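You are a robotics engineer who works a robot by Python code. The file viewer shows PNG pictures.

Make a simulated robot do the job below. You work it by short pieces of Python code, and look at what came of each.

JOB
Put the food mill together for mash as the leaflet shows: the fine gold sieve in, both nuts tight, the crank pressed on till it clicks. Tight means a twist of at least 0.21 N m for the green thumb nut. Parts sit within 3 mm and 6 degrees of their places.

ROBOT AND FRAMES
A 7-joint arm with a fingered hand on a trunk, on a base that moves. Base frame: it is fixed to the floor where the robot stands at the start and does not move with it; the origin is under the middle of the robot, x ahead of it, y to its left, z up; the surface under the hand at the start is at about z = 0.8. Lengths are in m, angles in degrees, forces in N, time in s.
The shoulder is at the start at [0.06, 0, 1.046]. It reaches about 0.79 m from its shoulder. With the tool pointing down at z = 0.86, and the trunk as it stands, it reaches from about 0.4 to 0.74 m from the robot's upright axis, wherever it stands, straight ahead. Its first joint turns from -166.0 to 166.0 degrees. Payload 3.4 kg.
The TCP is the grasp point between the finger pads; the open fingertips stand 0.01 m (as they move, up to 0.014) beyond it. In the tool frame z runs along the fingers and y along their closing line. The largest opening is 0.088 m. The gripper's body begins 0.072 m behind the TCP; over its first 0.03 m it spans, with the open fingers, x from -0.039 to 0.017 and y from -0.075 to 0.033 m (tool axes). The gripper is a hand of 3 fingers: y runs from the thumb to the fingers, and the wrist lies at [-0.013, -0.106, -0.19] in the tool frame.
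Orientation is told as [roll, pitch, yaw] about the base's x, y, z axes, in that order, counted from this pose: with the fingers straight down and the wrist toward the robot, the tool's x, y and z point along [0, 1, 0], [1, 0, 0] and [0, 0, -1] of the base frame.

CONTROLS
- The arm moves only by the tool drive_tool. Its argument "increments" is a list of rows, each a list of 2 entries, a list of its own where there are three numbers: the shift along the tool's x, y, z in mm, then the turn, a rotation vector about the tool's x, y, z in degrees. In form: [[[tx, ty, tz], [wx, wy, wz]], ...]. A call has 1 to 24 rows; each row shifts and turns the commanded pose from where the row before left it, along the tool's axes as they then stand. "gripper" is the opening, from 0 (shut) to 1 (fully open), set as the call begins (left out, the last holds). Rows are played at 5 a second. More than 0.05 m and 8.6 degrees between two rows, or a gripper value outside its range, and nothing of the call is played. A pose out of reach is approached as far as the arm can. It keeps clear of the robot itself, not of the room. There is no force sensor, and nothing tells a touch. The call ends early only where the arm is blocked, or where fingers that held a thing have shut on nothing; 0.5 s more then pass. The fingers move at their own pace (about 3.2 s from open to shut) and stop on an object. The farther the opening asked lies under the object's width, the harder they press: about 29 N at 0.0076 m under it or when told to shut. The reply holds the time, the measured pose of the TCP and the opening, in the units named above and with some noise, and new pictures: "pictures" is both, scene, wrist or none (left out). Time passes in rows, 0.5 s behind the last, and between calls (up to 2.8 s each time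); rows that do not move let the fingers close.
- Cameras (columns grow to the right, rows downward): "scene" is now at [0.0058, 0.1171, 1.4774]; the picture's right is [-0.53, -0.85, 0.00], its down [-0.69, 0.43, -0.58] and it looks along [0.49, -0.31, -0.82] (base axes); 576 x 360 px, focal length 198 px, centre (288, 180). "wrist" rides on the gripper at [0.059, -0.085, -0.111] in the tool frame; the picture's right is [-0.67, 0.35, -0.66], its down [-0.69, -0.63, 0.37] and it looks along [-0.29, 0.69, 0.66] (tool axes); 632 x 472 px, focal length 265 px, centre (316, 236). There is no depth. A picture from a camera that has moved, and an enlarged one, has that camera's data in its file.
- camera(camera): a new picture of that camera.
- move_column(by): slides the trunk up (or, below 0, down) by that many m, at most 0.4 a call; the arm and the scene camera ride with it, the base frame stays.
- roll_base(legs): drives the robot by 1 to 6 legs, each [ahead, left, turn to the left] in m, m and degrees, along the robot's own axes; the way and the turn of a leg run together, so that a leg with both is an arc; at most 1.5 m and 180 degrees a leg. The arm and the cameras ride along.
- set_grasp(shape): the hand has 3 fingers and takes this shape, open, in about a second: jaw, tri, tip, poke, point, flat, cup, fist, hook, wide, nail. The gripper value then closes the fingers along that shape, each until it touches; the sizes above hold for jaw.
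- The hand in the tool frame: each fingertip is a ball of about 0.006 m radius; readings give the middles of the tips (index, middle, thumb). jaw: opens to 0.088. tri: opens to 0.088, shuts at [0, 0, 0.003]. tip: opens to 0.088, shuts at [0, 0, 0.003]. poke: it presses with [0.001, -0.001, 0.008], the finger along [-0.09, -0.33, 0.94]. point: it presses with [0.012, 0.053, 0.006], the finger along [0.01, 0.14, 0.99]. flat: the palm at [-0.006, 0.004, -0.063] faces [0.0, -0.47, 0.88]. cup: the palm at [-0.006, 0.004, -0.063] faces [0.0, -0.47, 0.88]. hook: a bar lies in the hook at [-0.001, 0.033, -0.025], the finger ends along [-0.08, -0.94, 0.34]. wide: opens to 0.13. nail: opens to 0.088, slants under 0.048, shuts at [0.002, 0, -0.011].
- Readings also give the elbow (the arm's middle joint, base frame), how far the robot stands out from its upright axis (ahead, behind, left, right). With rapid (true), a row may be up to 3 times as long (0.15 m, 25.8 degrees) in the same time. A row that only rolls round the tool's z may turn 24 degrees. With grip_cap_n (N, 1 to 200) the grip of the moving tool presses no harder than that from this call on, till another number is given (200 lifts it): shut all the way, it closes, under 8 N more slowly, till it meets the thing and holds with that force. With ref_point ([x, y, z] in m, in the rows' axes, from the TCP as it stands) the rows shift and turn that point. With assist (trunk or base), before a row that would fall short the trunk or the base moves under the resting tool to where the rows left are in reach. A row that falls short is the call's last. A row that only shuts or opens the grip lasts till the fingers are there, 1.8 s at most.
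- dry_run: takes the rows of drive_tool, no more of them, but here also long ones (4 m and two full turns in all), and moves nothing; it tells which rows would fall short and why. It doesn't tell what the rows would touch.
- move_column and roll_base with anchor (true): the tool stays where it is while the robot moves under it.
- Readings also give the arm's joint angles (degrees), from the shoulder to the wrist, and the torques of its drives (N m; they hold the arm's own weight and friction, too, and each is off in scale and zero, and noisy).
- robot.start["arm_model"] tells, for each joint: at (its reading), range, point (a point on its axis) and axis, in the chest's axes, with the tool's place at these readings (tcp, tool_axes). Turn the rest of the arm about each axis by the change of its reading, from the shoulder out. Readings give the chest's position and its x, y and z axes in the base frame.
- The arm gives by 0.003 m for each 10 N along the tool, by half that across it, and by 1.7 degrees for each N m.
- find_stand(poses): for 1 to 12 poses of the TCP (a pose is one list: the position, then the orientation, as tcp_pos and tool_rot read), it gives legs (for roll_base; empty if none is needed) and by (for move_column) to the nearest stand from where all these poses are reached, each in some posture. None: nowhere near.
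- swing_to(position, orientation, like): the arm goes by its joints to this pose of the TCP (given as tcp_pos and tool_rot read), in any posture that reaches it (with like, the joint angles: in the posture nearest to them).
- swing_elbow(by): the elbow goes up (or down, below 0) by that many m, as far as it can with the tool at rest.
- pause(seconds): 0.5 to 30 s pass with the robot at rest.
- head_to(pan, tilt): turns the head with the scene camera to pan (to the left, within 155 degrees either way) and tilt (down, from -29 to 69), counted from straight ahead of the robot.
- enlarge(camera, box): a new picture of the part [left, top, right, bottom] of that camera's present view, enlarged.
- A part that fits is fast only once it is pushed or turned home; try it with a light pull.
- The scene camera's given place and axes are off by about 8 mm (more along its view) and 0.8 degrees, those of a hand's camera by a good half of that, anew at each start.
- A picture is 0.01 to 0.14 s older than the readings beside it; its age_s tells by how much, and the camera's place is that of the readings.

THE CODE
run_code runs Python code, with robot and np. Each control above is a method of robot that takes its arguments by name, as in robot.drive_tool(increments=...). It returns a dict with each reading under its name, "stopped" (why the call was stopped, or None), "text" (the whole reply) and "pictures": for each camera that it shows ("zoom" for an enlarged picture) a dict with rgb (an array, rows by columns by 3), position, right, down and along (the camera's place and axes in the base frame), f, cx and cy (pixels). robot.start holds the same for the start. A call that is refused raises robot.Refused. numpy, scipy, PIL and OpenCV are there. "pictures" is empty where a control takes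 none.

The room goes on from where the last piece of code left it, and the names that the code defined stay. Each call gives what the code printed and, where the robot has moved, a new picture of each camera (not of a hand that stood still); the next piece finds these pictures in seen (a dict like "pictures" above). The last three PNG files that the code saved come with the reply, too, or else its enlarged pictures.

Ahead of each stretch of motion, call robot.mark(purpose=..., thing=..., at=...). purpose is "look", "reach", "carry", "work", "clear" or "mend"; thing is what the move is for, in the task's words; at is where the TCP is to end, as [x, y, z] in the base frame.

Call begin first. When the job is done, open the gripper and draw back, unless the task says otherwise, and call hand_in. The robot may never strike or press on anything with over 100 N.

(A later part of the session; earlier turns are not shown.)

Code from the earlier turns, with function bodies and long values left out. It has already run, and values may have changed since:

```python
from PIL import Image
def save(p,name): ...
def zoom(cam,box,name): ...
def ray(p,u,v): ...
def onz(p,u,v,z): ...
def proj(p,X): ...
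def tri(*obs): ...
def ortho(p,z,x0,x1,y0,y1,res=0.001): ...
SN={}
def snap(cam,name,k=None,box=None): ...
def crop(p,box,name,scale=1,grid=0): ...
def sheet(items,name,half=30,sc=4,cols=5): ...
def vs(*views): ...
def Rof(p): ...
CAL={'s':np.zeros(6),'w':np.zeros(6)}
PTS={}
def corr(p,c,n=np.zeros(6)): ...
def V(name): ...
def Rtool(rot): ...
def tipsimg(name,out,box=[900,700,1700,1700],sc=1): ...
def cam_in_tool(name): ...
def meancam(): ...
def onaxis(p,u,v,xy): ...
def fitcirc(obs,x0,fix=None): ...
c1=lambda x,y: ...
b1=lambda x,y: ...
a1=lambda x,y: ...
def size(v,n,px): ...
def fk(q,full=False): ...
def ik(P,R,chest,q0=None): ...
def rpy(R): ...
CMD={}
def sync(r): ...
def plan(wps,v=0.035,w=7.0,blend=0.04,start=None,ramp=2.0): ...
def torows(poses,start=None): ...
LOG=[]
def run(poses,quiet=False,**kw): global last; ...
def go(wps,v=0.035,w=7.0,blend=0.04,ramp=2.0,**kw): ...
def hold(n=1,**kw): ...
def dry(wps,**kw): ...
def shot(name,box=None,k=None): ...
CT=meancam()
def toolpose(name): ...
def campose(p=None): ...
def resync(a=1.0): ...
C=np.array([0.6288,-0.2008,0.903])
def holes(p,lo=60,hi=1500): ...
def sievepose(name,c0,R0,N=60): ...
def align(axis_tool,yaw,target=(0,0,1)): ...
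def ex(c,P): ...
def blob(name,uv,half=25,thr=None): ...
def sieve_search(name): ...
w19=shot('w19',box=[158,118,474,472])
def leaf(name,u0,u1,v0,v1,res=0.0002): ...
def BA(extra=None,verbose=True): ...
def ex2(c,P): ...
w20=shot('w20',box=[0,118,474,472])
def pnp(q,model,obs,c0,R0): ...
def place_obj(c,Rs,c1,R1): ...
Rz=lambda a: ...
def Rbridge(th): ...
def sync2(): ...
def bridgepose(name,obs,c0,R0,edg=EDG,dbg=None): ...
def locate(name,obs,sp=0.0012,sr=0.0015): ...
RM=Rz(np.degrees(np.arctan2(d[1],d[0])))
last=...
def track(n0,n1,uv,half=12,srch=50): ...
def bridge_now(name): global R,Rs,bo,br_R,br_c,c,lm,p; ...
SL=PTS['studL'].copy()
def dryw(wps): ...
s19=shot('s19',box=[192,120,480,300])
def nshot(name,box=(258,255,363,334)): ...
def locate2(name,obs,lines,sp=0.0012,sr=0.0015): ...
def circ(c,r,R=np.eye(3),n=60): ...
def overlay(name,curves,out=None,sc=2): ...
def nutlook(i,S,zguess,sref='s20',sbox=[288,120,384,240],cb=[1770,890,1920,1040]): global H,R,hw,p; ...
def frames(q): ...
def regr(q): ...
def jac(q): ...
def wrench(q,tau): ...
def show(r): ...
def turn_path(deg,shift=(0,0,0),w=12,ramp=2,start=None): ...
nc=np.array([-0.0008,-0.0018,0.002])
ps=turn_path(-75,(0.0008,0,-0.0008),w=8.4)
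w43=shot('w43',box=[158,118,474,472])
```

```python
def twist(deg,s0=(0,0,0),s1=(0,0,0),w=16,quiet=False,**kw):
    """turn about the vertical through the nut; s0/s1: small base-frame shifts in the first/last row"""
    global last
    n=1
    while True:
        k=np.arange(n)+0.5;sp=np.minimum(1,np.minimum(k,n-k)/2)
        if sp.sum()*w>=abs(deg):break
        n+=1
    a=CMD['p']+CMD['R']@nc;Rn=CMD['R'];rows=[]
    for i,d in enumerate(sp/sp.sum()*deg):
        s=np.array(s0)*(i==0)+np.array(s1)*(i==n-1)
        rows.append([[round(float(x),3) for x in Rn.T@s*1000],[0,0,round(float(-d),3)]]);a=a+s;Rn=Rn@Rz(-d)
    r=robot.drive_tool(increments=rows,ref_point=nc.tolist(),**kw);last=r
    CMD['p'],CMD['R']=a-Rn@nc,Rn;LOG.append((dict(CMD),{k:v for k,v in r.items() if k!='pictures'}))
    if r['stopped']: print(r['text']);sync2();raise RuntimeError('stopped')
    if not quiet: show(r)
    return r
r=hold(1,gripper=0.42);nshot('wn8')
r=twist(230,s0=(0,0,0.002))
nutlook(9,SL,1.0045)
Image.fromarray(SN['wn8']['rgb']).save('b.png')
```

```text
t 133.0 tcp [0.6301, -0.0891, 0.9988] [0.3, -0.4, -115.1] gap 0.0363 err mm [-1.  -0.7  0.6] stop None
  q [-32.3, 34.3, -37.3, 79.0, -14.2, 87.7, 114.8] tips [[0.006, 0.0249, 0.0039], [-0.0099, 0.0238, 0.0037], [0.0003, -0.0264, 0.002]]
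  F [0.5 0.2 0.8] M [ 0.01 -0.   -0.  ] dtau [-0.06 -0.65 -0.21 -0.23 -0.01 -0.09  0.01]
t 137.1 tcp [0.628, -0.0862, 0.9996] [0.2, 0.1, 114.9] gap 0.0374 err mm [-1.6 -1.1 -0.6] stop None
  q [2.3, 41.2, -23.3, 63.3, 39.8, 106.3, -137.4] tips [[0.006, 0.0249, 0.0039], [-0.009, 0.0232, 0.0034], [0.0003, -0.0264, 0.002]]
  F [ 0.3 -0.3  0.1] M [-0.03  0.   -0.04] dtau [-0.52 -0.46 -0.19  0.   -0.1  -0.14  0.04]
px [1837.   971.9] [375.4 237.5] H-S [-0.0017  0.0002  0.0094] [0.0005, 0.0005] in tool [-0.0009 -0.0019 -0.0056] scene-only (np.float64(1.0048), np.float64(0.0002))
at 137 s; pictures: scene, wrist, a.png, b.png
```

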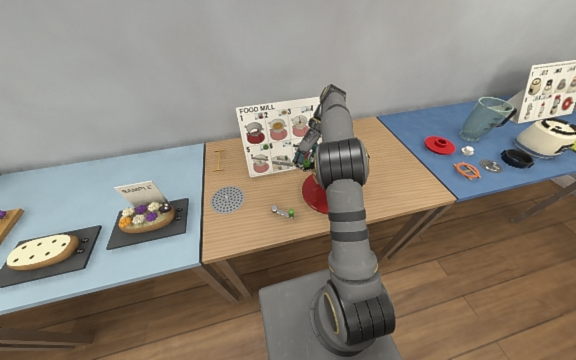

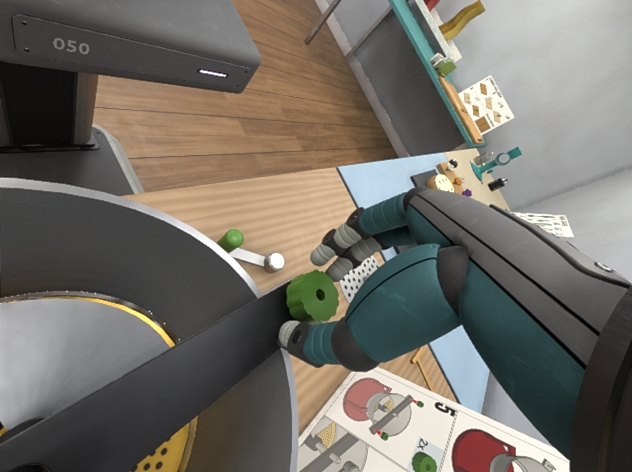

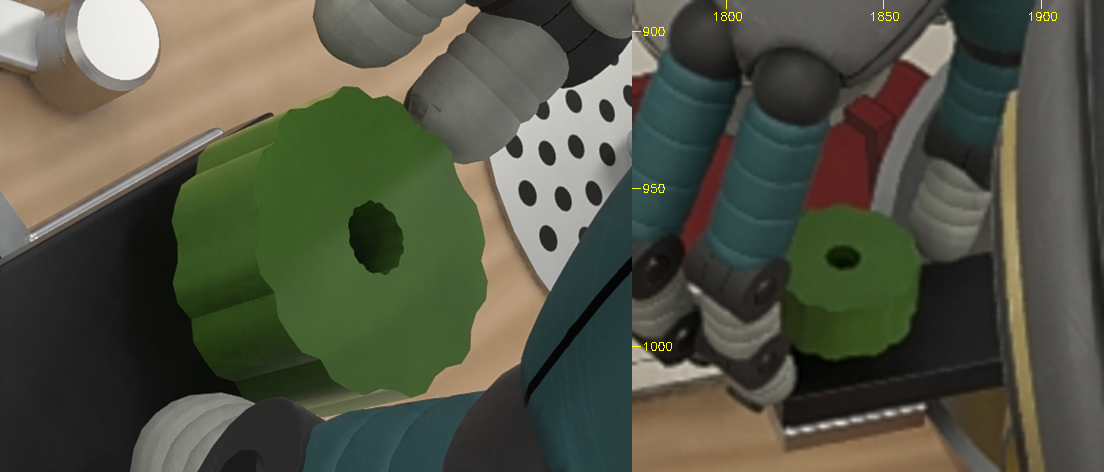

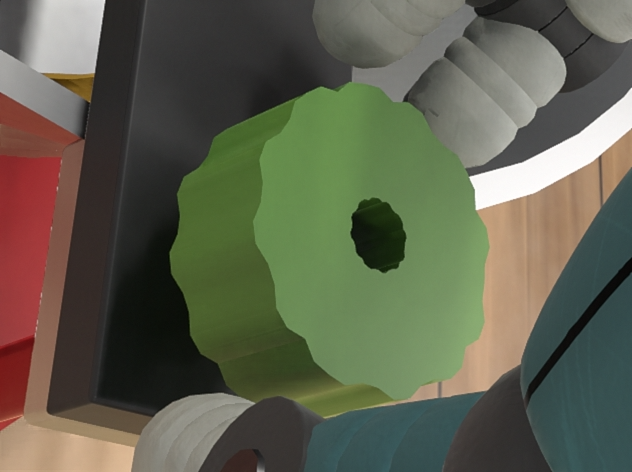

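```python
r=run([(CMD['p']+[0,0,0.001],CMD['R'])]+[(CMD['p']+[0,0,0.001],CMD['R'])]*2,gripper=0.0,grip_cap_n=8)
r=twist(-230,s0=(0,0,-0.0005),s1=(0,0,-0.0005),w=14);nshot('wn10')
r=hold(1,gripper=0.42,quiet=True);nshot('wn11')
r=twist(230)
nutlook(12,SL,1.0035)
Image.fromarray(np.hstack([SN['wn10']['rgb'],SN['wn11']['rgb']])).save('b.png')
```

```text
t 138.6 tcp [0.628, -0.0859, 1.0005] [0.3, 0.2, 114.8] gap 0.0217 err mm [-1.6 -0.8 -0.7] stop None
  q [2.4, 41.2, -23.3, 63.1, 39.8, 106.4, -137.3] tips [[0.006, 0.0149, 0.0039], [-0.0092, 0.0148, 0.0036], [0.0001, -0.0193, 0.0022]]
  F [ 2.  -0.2  1.5] M [ 0.    0.   -0.07] dtau [ 0.26 -0.5   0.02 -0.88  0.24 -0.27  0.01]
t 143.0 tcp [0.631, -0.0902, 1.0009] [0.3, 0.0, -115.2] gap 0.021 err mm [-0.1 -1.8  0.7] stop None
  q [-32.8, 34.6, -38.4, 78.7, -13.4, 87.7, 114.3] tips [[0.0042, 0.0148, 0.0034], [-0.0092, 0.0148, 0.0036], [0.0, -0.0201, 0.002]]
  F [-1.7 -0.2  1.9] M [ 0.01  0.01 -0.03] dtau [ 0.53 -0.44 -0.4  -0.22 -0.18  0.45 -0.01]
t 148.2 tcp [0.6289, -0.087, 1.0025] [0.0, 0.2, 114.9] gap 0.0365 err mm [-0.7 -1.9  2.3] stop None
  q [2.1, 41.2, -23.8, 63.2, 40.0, 106.4, -137.5] tips [[0.0047, 0.0237, 0.0036], [-0.0084, 0.0248, 0.0028], [0.0002, -0.0244, 0.0034]]
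  F [-0.5 -0.7  0.3] M [-0.02  0.01  0.07] dtau [ 0.1   0.04  0.01 -0.35 -0.25  0.1  -0.02]
px [1837.2  972.5] [363.2 232. ] H-S [-0.0006 -0.0003  0.008 ] [0.0003, 0.0003] in tool [-0.0009 -0.0004 -0.0029] scene-only (np.float64(1.0043), np.float64(0.0003))
at 148 s; pictures: scene, wrist, a.png, b.png
```

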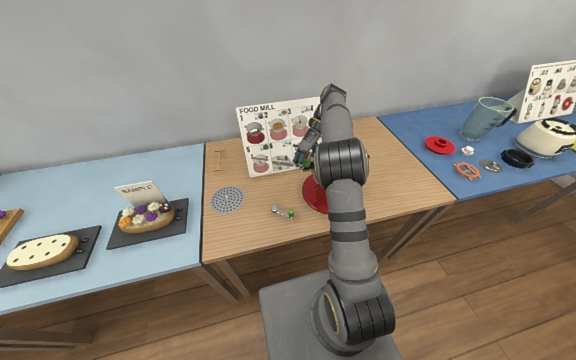

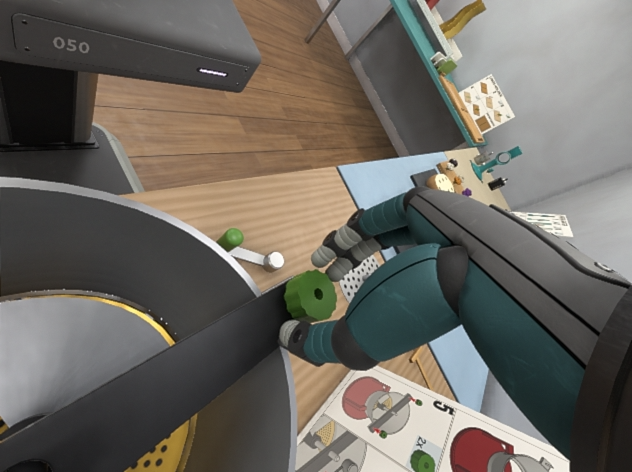

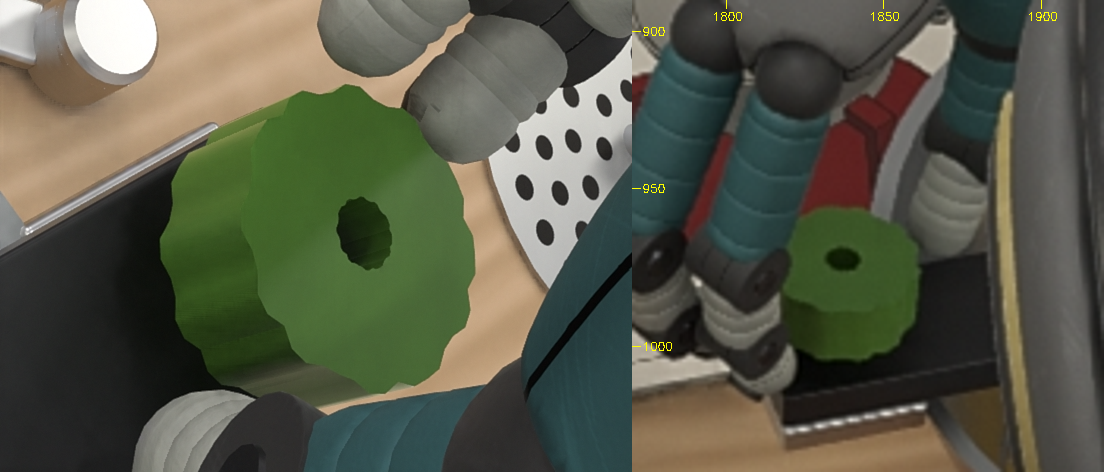

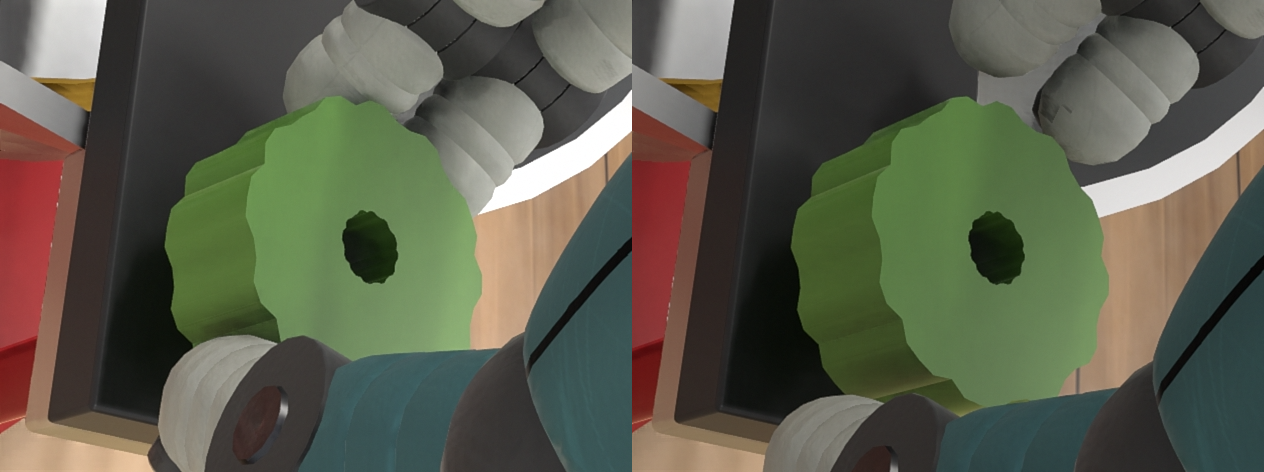

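```python
def twist(deg,s0=(0,0,0),s1=(0,0,0),w=16,quiet=False,lead=False,**kw):
    global last
    n=1
    while True:
        k=np.arange(n)+0.5;sp=np.minimum(1,np.minimum(k,n-k)/2)
        if sp.sum()*w>=abs(deg):break
        n+=1
    a=CMD['p']+CMD['R']@nc;Rn=CMD['R'];rows=[[[0,0,0],[0,0,0]]] if lead else []
    for i,d in enumerate(sp/sp.sum()*deg):
        s=np.array(s0)*(i==0)+np.array(s1)*(i==n-1)
        rows.append([[round(float(x),3) for x in Rn.T@s*1000],[0,0,round(float(-d),3)]]);a=a+s;Rn=Rn@Rz(-d)
    r=robot.drive_tool(increments=rows,ref_point=nc.tolist(),**kw);last=r
    CMD['p'],CMD['R']=a-Rn@nc,Rn;LOG.append((dict(CMD),{k:v for k,v in r.items() if k!='pictures'}))
    if r['stopped']: print(r['text']);sync2();raise RuntimeError('stopped')
    if not quiet: show(r)
    return r
def brief(r,tag=''):
    w,_=wrench(r['joint angles'],r['joint torques']);print(tag,'t',r['time'],'yaw',r['tool_rot'][2],'gap',r['finger_gap'],'F',np.round(w[:3],1),'Mz',round(w[5],2),'cmd z',round(CMD['p'][2],4));return w
txt=robot.dry_run(increments=torows(turn_path(-270,w=16)))['text'];print(txt);assert 'every row' in txt
NI=13
def stroke(S,zg,deg=270,dz=-0.00075,cap=8,**kw):
    global NI
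    r=twist(-deg,s0=(0,0,dz/2),s1=(0,0,dz/2),w=16,lead=True,gripper=0.0,grip_cap_n=cap,quiet=True);w=brief(r,'turned')
    nshot('wend')
    if abs(w[5])>0.15 or np.linalg.norm(w[:3])>8 or not 0.017<r['finger_gap']<0.025: return False
    r=twist(deg,w=19,lead=True,gripper=0.42,quiet=True)
    nutlook(NI,S,zg,**kw);NI+=1;return True
for i in range(3):
    if not stroke(SL,1.0043-0.00075*(i+1)):break
Image.fromarray(SN['wend']['rgb']).save('b.png')
```

```text
every row is in reach
fingertips at the last pose, as now bent (base frame): [[0.609, -0.103, 0.997], [0.603, -0.091, 0.998], [0.651, -0.078, 0.998]]
turned t 153.7 yaw -154.8 gap 0.0179 F [ 1.  -1.4 -1.2] Mz 0.02 cmd z 0.9994
px [1836.9  973.5] [367.8 226.4] H-S [-0.0017  0.0002  0.0084] [0.0003, 0.0003] in tool [-0.0002 -0.0007 -0.0044] scene-only (np.float64(1.0035), np.float64(0.0002))
turned t 164.3 yaw -154.8 gap 0.0203 F [-0.8 -1.4  2.9] Mz -0.05 cmd z 0.9987
px [1836.8  974. ] [363.6 229.1] H-S [-0.0001 -0.0003  0.0064] [0.0002, 0.0002] in tool [-0.0004 -0.0006 -0.0035] scene-only (np.float64(1.0031), np.float64(0.0002))
turned t 174.9 yaw -154.5 gap 0.0203 F [-1.3 -1.6  0.9] Mz -0.04 cmd z 0.9979
px [1836.9  975.5] [362.9 232.9] H-S [-0.0021  0.0001  0.0067] [0.0006, 0.0006] in tool [-0.0001 -0.0018 -0.0048] scene-only (np.float64(1.0019), np.float64(0.0003))
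at 180 s; pictures: scene, wrist, a.png, b.png
```

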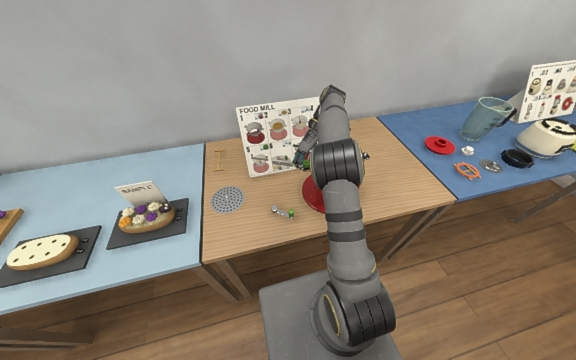

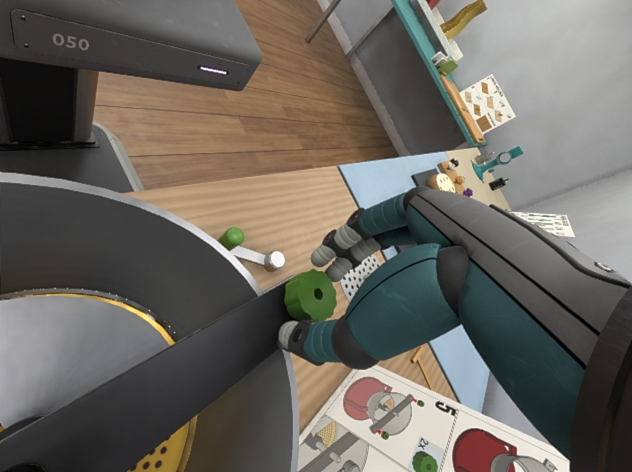

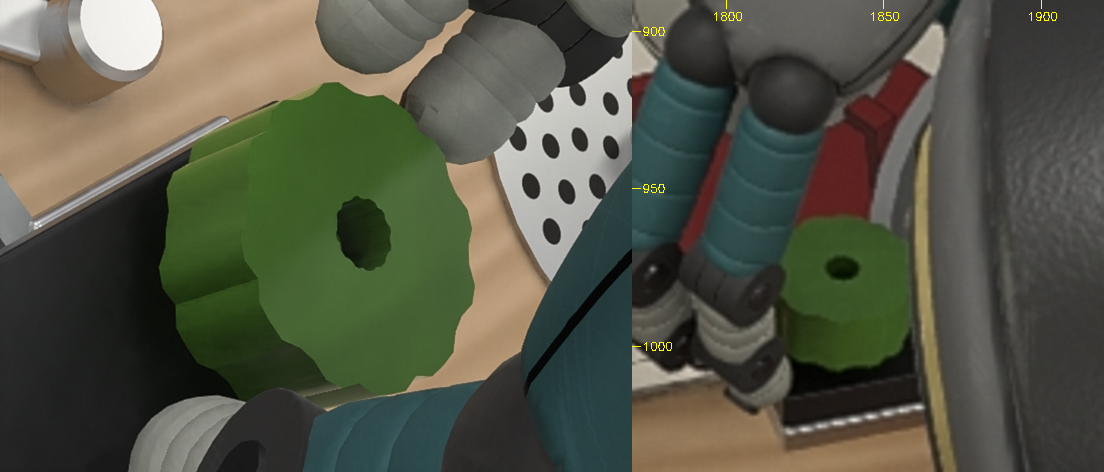

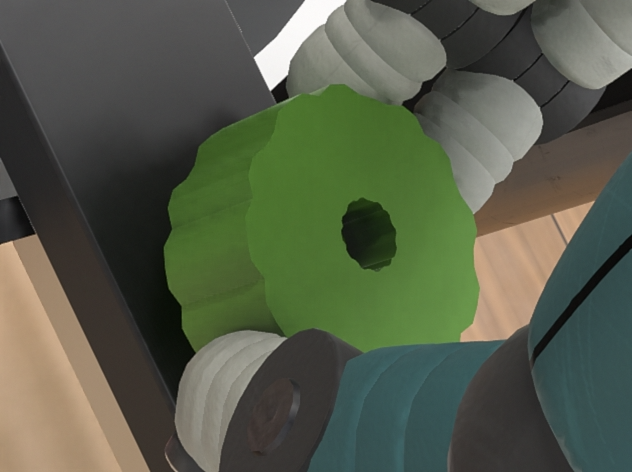

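```python
for i in range(5):
    if not stroke(SL,1.0019-0.00078*(i+1),dz=max(-0.00075,0.9962-CMD['p'][2])):break
print(last['joint angles'],last['elbow'])
Image.fromarray(SN['wend']['rgb']).save('b.png')
```

```text
turned t 185.7 yaw -154.4 gap 0.0191 F [-2.4  1.9  0.7] Mz -0.21 cmd z 0.9972
[-24.7, 52.0, -49.1, 56.8, 11.5, 112.2, 135.8] [0.4126, 0.0289, 1.1894]
at 186 s; pictures: scene, wrist, b.png
```

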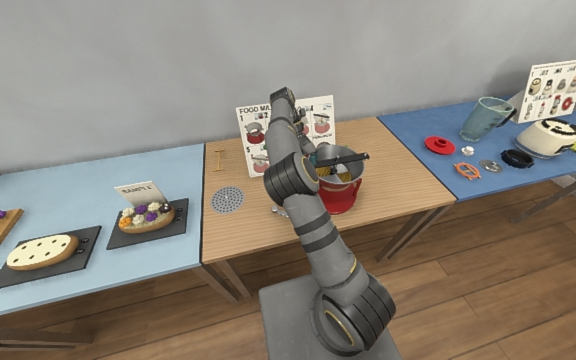

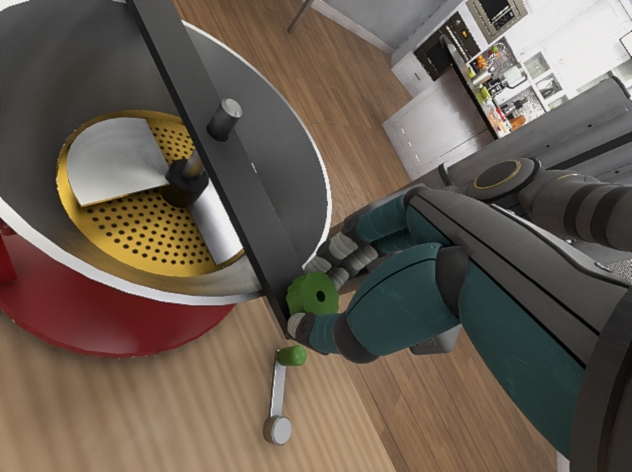

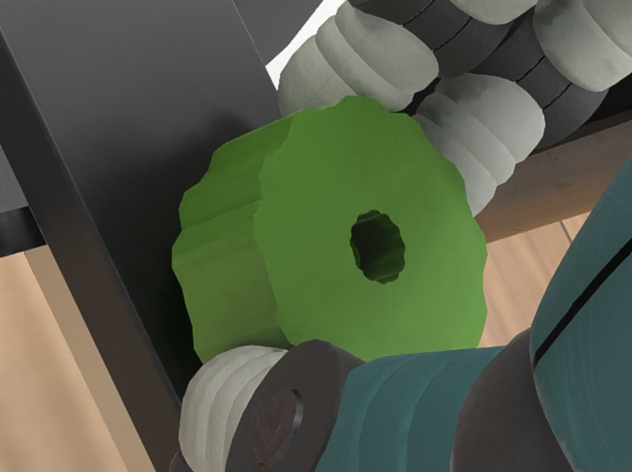

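```python
def feel(n=3):
    global last
    T=[]
    for i in range(n):
        last=robot.pause(seconds=0.5);T.append(last['joint torques'])
    w,dt=wrench(last['joint angles'],np.mean(T,0));print('F',np.round(w[:3],1),'M',np.round(w[3:],3),'dtau',np.round(dt,2),'each Mz',[round(wrench(last['joint angles'],t)[0][5],2) for t in T],last['fingertips'],last['tool_rot']);return w
feel(2);nshot('wn30');hw=blob('wn30',(370,235),55,thr=60);print(hw,onaxis(V('wn30'),*hw,SL))
H=np.r_[SL[:2],onaxis(V('wn30'),*hw,SL)[0]]
overlay('wn30',[circ(H,0.0139),circ(H-[0,0,0.012],0.0139),np.r_[C[:2],0.984]+np.array([[0.05,-0.0137,0],[0.1275,-0.0137,0],[0.1275,0.0137,0],[0.05,0.0137,0]])@RM.T],'a.png');
```

```text
F [-2.2  1.4  1.2] M [-0.002 -0.003 -0.114] dtau [-0.53 -0.53  0.04  0.38  0.09  0.63  0.05] each Mz [np.float64(-0.09), np.float64(-0.13)] [[0.0045, 0.0138, 0.003], [-0.008, 0.0144, 0.003], [-0.0021, -0.0187, 0.0037]] [0.3, 0.1, -154.4]
(np.float64(377.3409919766594), np.float64(245.72684172137127)) (np.float64(1.0032), np.float64(0.0011))
at 187 s; pictures: scene, wrist, a.png
```

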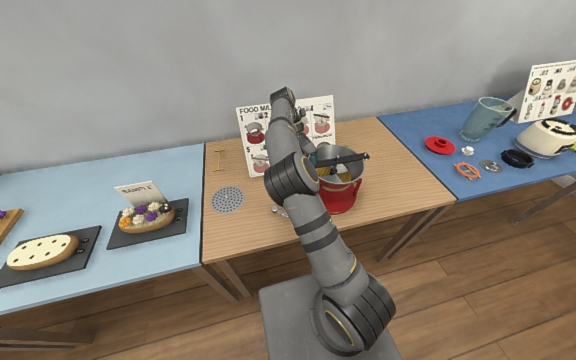

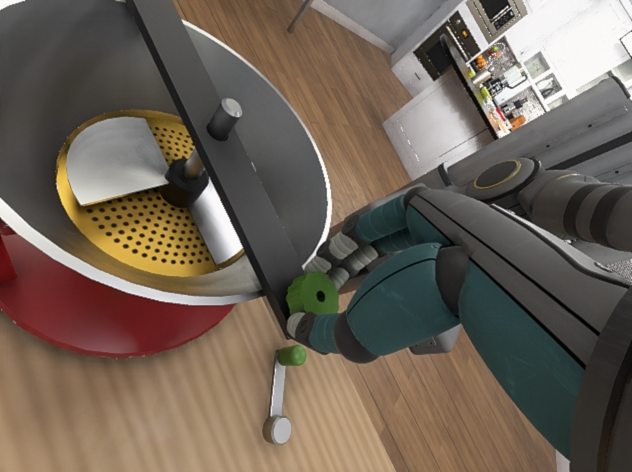

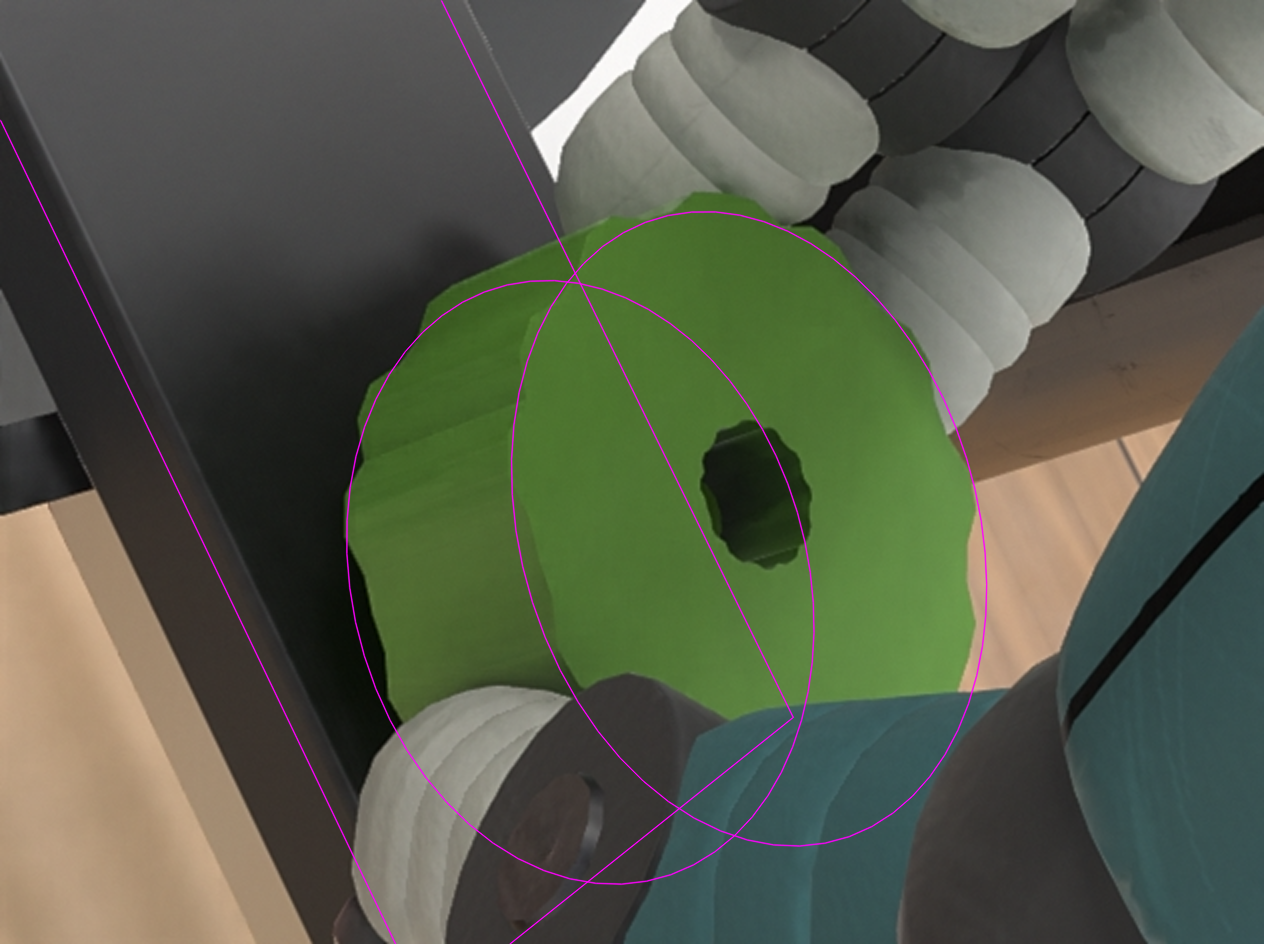

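```python
r=twist(270,w=19,lead=True,gripper=0.42,quiet=True);nutlook(NI,SL,1.0011);NI+=1
def stroke(S,zg,deg=270,dz=-0.00075,cap=8,**kw):
    global NI
    r=twist(-deg,s0=(0,0,dz/2),s1=(0,0,dz/2),w=16,lead=True,gripper=0.0,grip_cap_n=cap,quiet=True);w=brief(r,'turned')
    nshot('wend');print('   hole at end',np.round(blob('wend',(365,235),55,thr=60),1),r['fingertips'],r['joint angles'])
    if abs(w[5])>0.24 or np.linalg.norm(w[:3])>8 or not 0.016<r['finger_gap']<0.025: return False
    r=twist(deg,w=19,lead=True,gripper=0.42,quiet=True)
    nutlook(NI,S,zg,**kw);NI+=1;return True
for i in range(3):
    if not stroke(SL,1.0011-0.00072*(i+1),deg=255,dz=max(-0.0007,0.9962-CMD['p'][2])):break
print(last['joint angles'],last['elbow'])
Image.fromarray(SN['wend']['rgb']).save('b.png')
```

```text
px [1836.7  975.7] [373.4 234.1] H-S [-0.0012  0.      0.006 ] [0.0004, 0.0004] in tool [-0.0009 -0.0012 -0.0049] scene-only (np.float64(1.0017), np.float64(0.0002))
turned t 197.4 yaw -139.4 gap 0.0179 F [-9.7 12.   2.6] Mz -0.41 cmd z 0.9965
   hole at end [409.7 271.2] [[0.0057, 0.0106, 0.0016], [-0.0077, 0.016, 0.0041], [0.0021, -0.0163, 0.0017]] [-31.3, 48.2, -51.4, 64.7, 5.2, 102.7, 124.0]
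[-31.3, 48.2, -51.4, 64.7, 5.2, 102.7, 124.0] [0.3947, 0.0445, 1.2029]
at 197 s; pictures: scene, wrist, a.png, b.png
```

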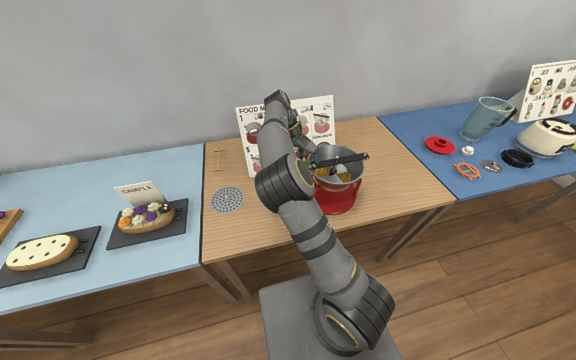

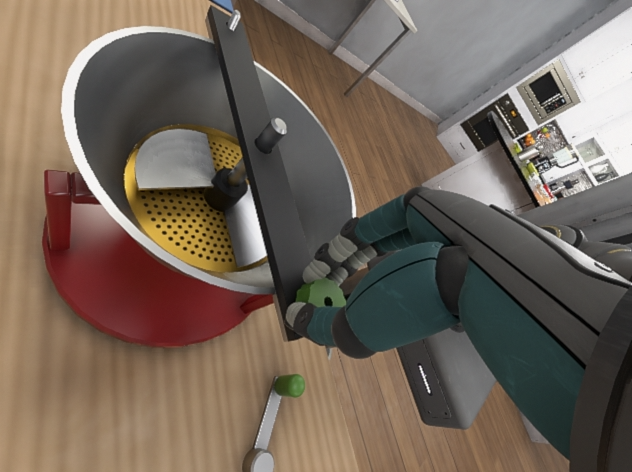

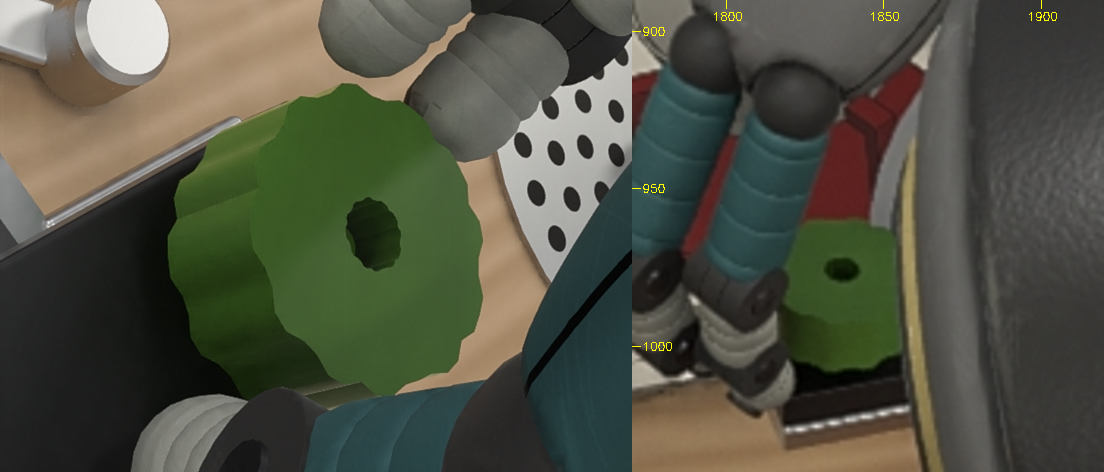

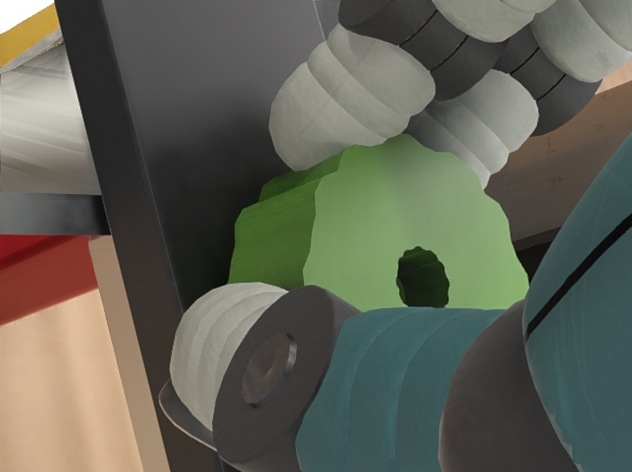

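```python
s21=shot('s21',box=[288,120,480,240]);w44=shot('w44',box=[0,0,474,472])
r=hold(1,gripper=0.5)
s22=shot('s22',box=[288,120,480,240]);w45=shot('w45',box=[0,0,474,472]);nshot('wn40')
Image.fromarray(np.hstack([crop(s,[1880,840,2280,1300],None,1.3,50) for s in(s19,s21,s22)])).save('a.png')
crop(w45,[700,0,1700,1600],'b.png',0.75,100)
sheet([('w45',n,tuple(proj(V('w45'),PTS[n]))) for n in('studR','top','hub')]+[(v,n,tuple(proj(V(v),PTS[n]))) for v in('s19','s21','s22') for n in('studR','top')],'c.png',half=50,sc=3,cols=3)
```

```text
t 198.8 tcp [0.6285, -0.0876, 0.9977] [0.4, 0.1, -139.6] gap 0.0438 err mm [-1.7  0.6  1.2] stop None
  q [-31.3, 48.3, -51.2, 64.8, 5.6, 103.3, 124.0] tips [[0.0052, 0.0296, 0.0031], [-0.0093, 0.028, 0.0032], [0.0002, -0.0286, 0.0029]]
  F [ 0.9 -0.4  0.9] M [ 0.02 -0.01  0.06] dtau [-0.02 -0.9  -0.43  0.   -0.08 -0.23 -0.03]
at 199 s; pictures: scene, wrist, a.png, b.png, c.png
```

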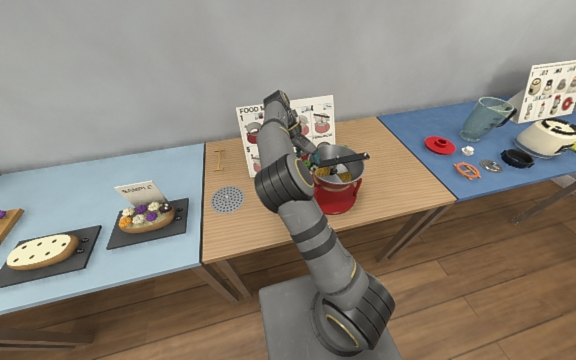

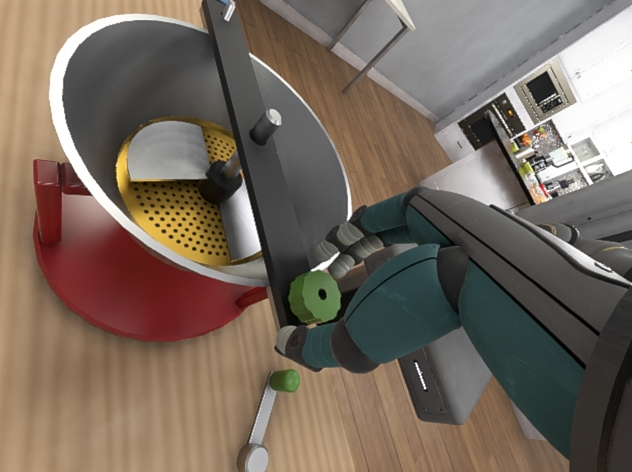

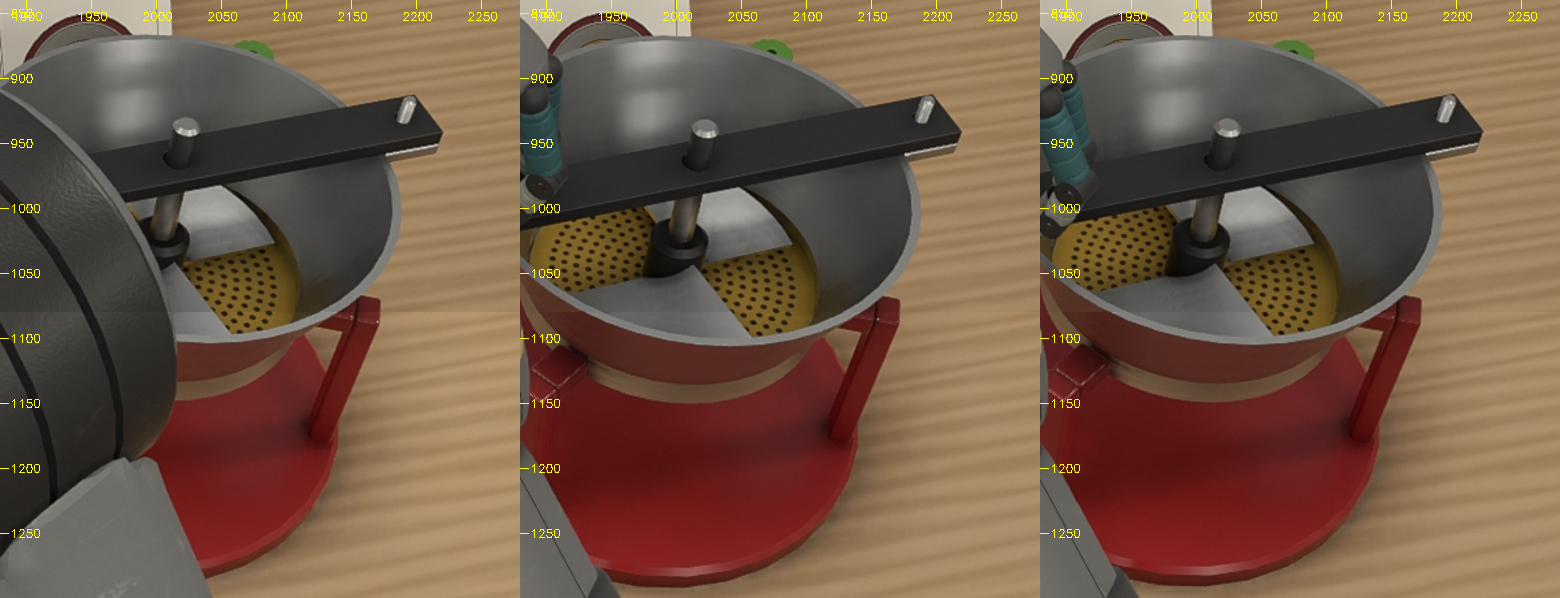

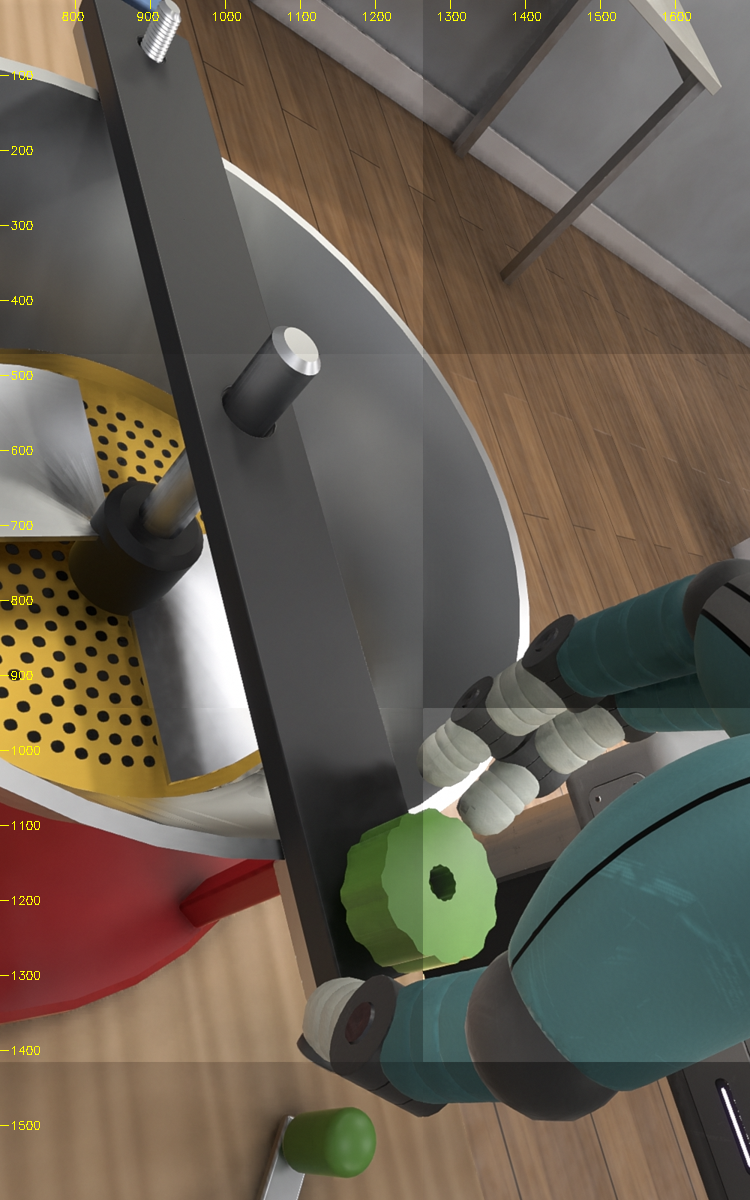

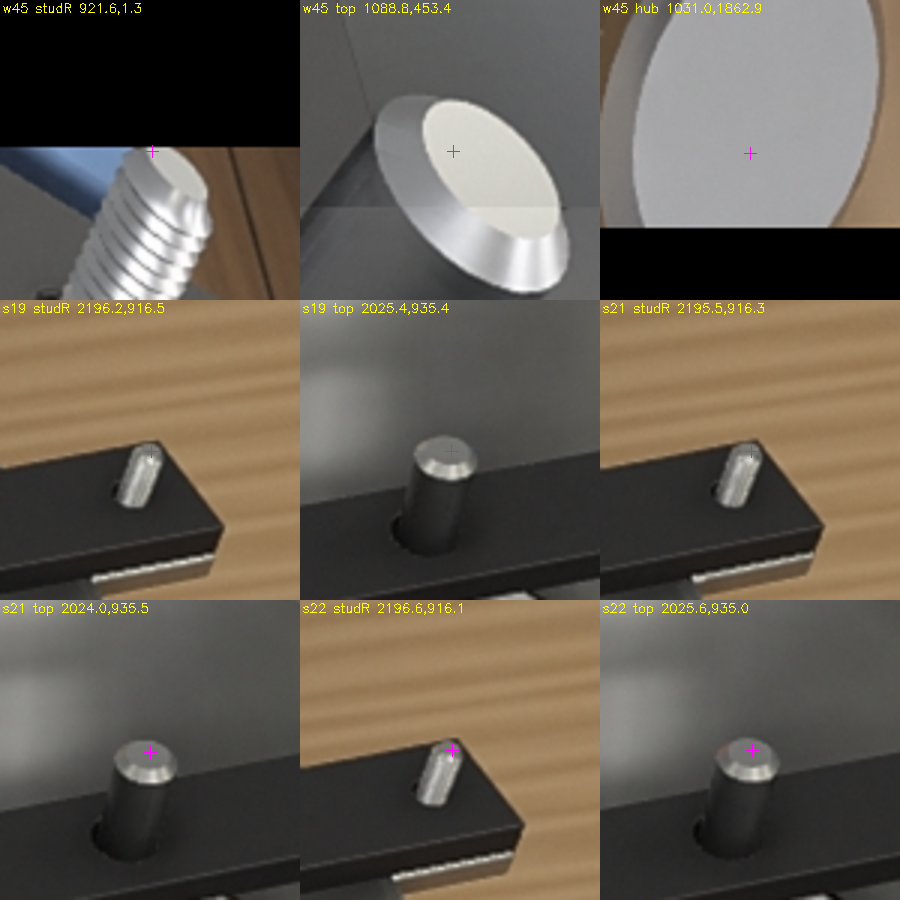

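```python
s23=shot('s23',box=[192,180,288,240]);u=proj(V('s23'),[0.575,0.226,0.801]);crop(s23,[u[0]-80,u[1]-80,u[0]+80,u[1]+80],'a.png',4,50)
N2=PTS['nut2']
im=overlay('w17',[circ(N2,0.0139),circ(N2-[0,0,0.012],0.0139),circ(N2-[0,0,0.0168],0.0095)],sc=2);Image.fromarray(im[1200:1480,2500:2800]).resize((900,840),Image.BICUBIC).save('b.png')
hw=blob('wn40',(385,230),55,thr=60);print(hw,onz(V('wn40'),*hw,1.0012)-SL,CMD['p']+CMD['R']@nc-SL)
u=proj(V('w19'),N2);a=crop(w19,[u[0]-80,u[1]-60,u[0]+60,u[1]+80],None,5);u=proj(V('w20'),N2);b=crop(w20,[u[0]-80,u[1]-60,u[0]+60,u[1]+80],None,5);Image.fromarray(np.hstack([a[:690,:690],b[:690,:690]])).save('c.png')
```

```text
(np.float64(386.4368797141723), np.float64(232.92993251290193)) [-0.004  -0.0014  0.0048] [ 0.0002  0.0001 -0.002 ]
at 199 s; pictures: a.png, b.png, c.png
```

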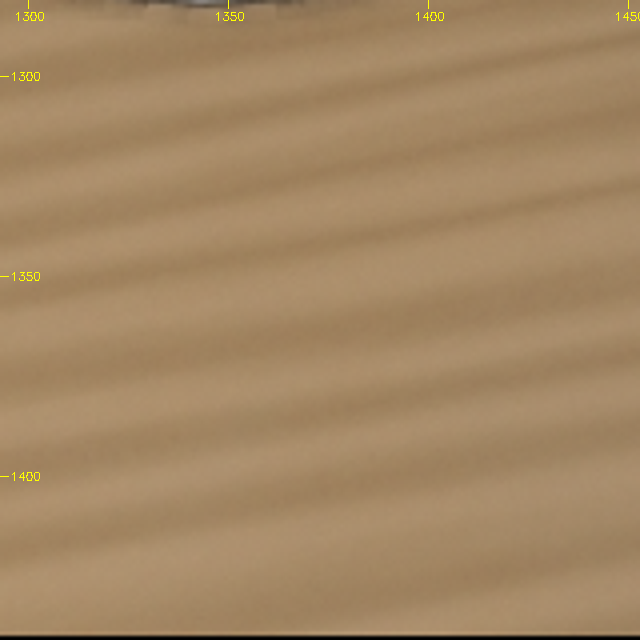

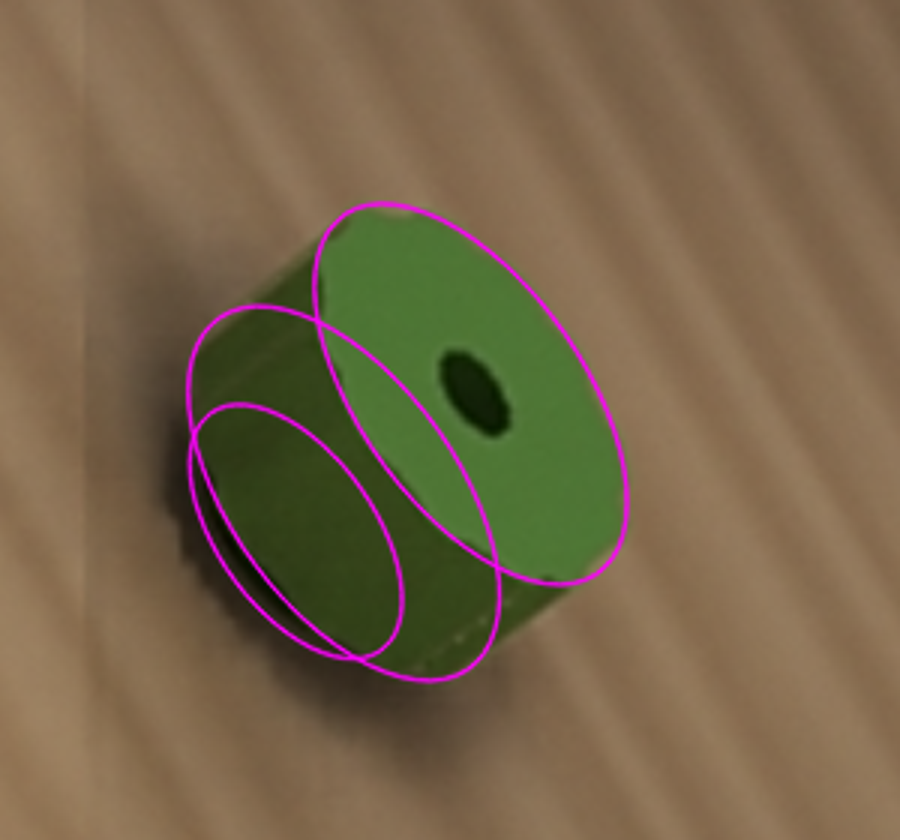

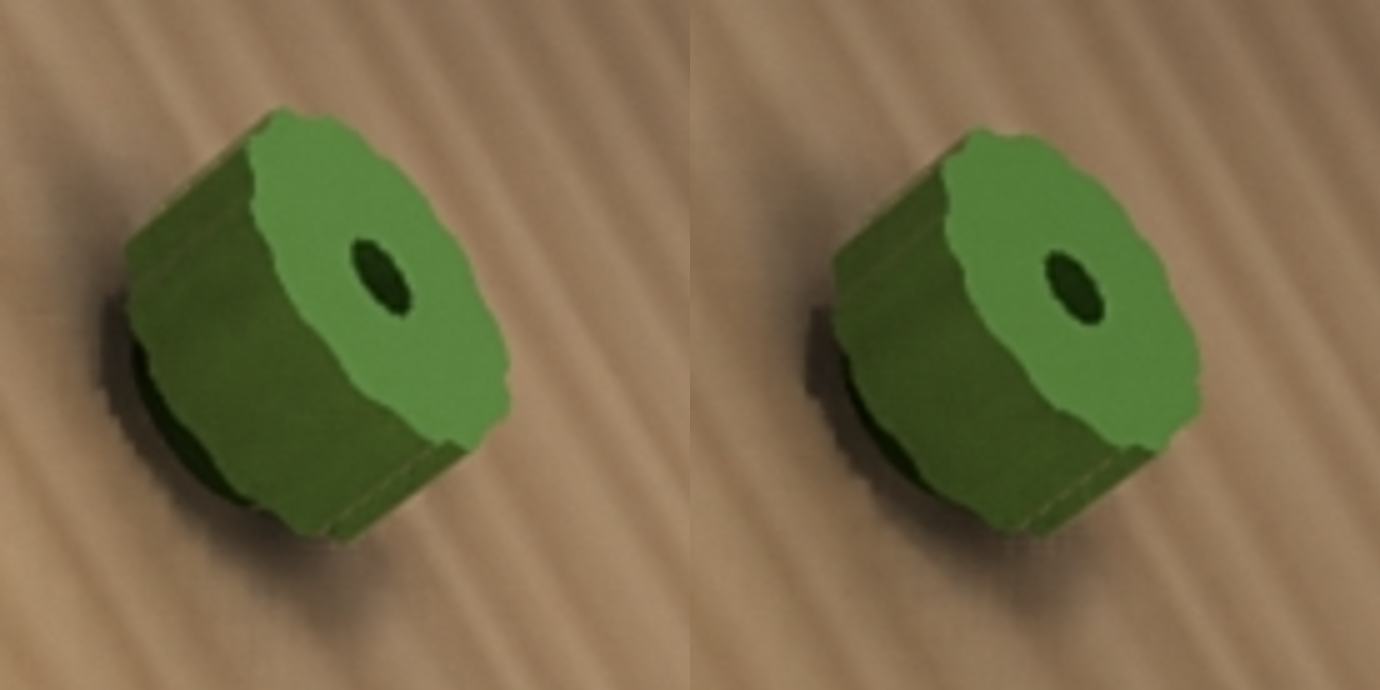

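```python
r=twist(155,s0=(-0.002,-0.0004,0.0012),w=19,gripper=0.42)
def nut_in_tool(name,ztop=1.0012):
    nshot(name);hw=blob(name,(365,232),55,thr=60)
    # hole in the tool frame, taking the commanded height (plus the usual offset)
    q=corr(dict(CT,f=SN[name]['f'],cx=SN[name]['cx'],cy=SN[name]['cy']),CAL['w']);X=onz(q,*hw,CMD['p'][2]+0.0003-ztop);print(np.round(hw,1),'in tool',X);return X
X=nut_in_tool('wn41');nutlook(NI,SL+[-0.002,0,0],1.0012);NI+=1
w0_=feel(3)
```

```text
t 201.7 tcp [0.6296, -0.0874, 0.9988] [-0.1, -0.3, 15.3] gap 0.0373 err mm [-1.  -1.8  1.1] stop None
  q [-33.1, 5.2, -49.8, 114.6, 40.0, 35.3, -58.6] tips [[0.0054, 0.0237, 0.0032], [-0.0091, 0.0242, 0.0032], [0.0006, -0.0253, 0.0022]]
  F [-1.3  0.1 -0. ] M [-0.01 -0.   -0.03] dtau [-0.57 -0.18 -0.3   0.5  -0.1   0.16  0.02]
[345.3 232.9] in tool [ 0.0013 -0.0022 -0.0032]
px [1836.7  979. ] [345.3 233. ] H-S [ 0.0033 -0.0014  0.0011] [0.0005, 0.0005] in tool [-0.0013  0.0019  0.002 ] scene-only (np.float64(1.0009), np.float64(0.0004))
F [-0.7 -0.1 -0.3] M [-0.01   0.004 -0.031] dtau [-0.12  0.09 -0.05  0.25 -0.14  0.07  0.02] each Mz [np.float64(-0.05), np.float64(-0.02), np.float64(-0.02)] [[0.0054, 0.0237, 0.0032], [-0.0091, 0.0242, 0.0032], [0.0006, -0.0253, 0.0022]] [-0.2, -0.2, 15.2]
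at 203 s; pictures: scene, wrist, a.png
```

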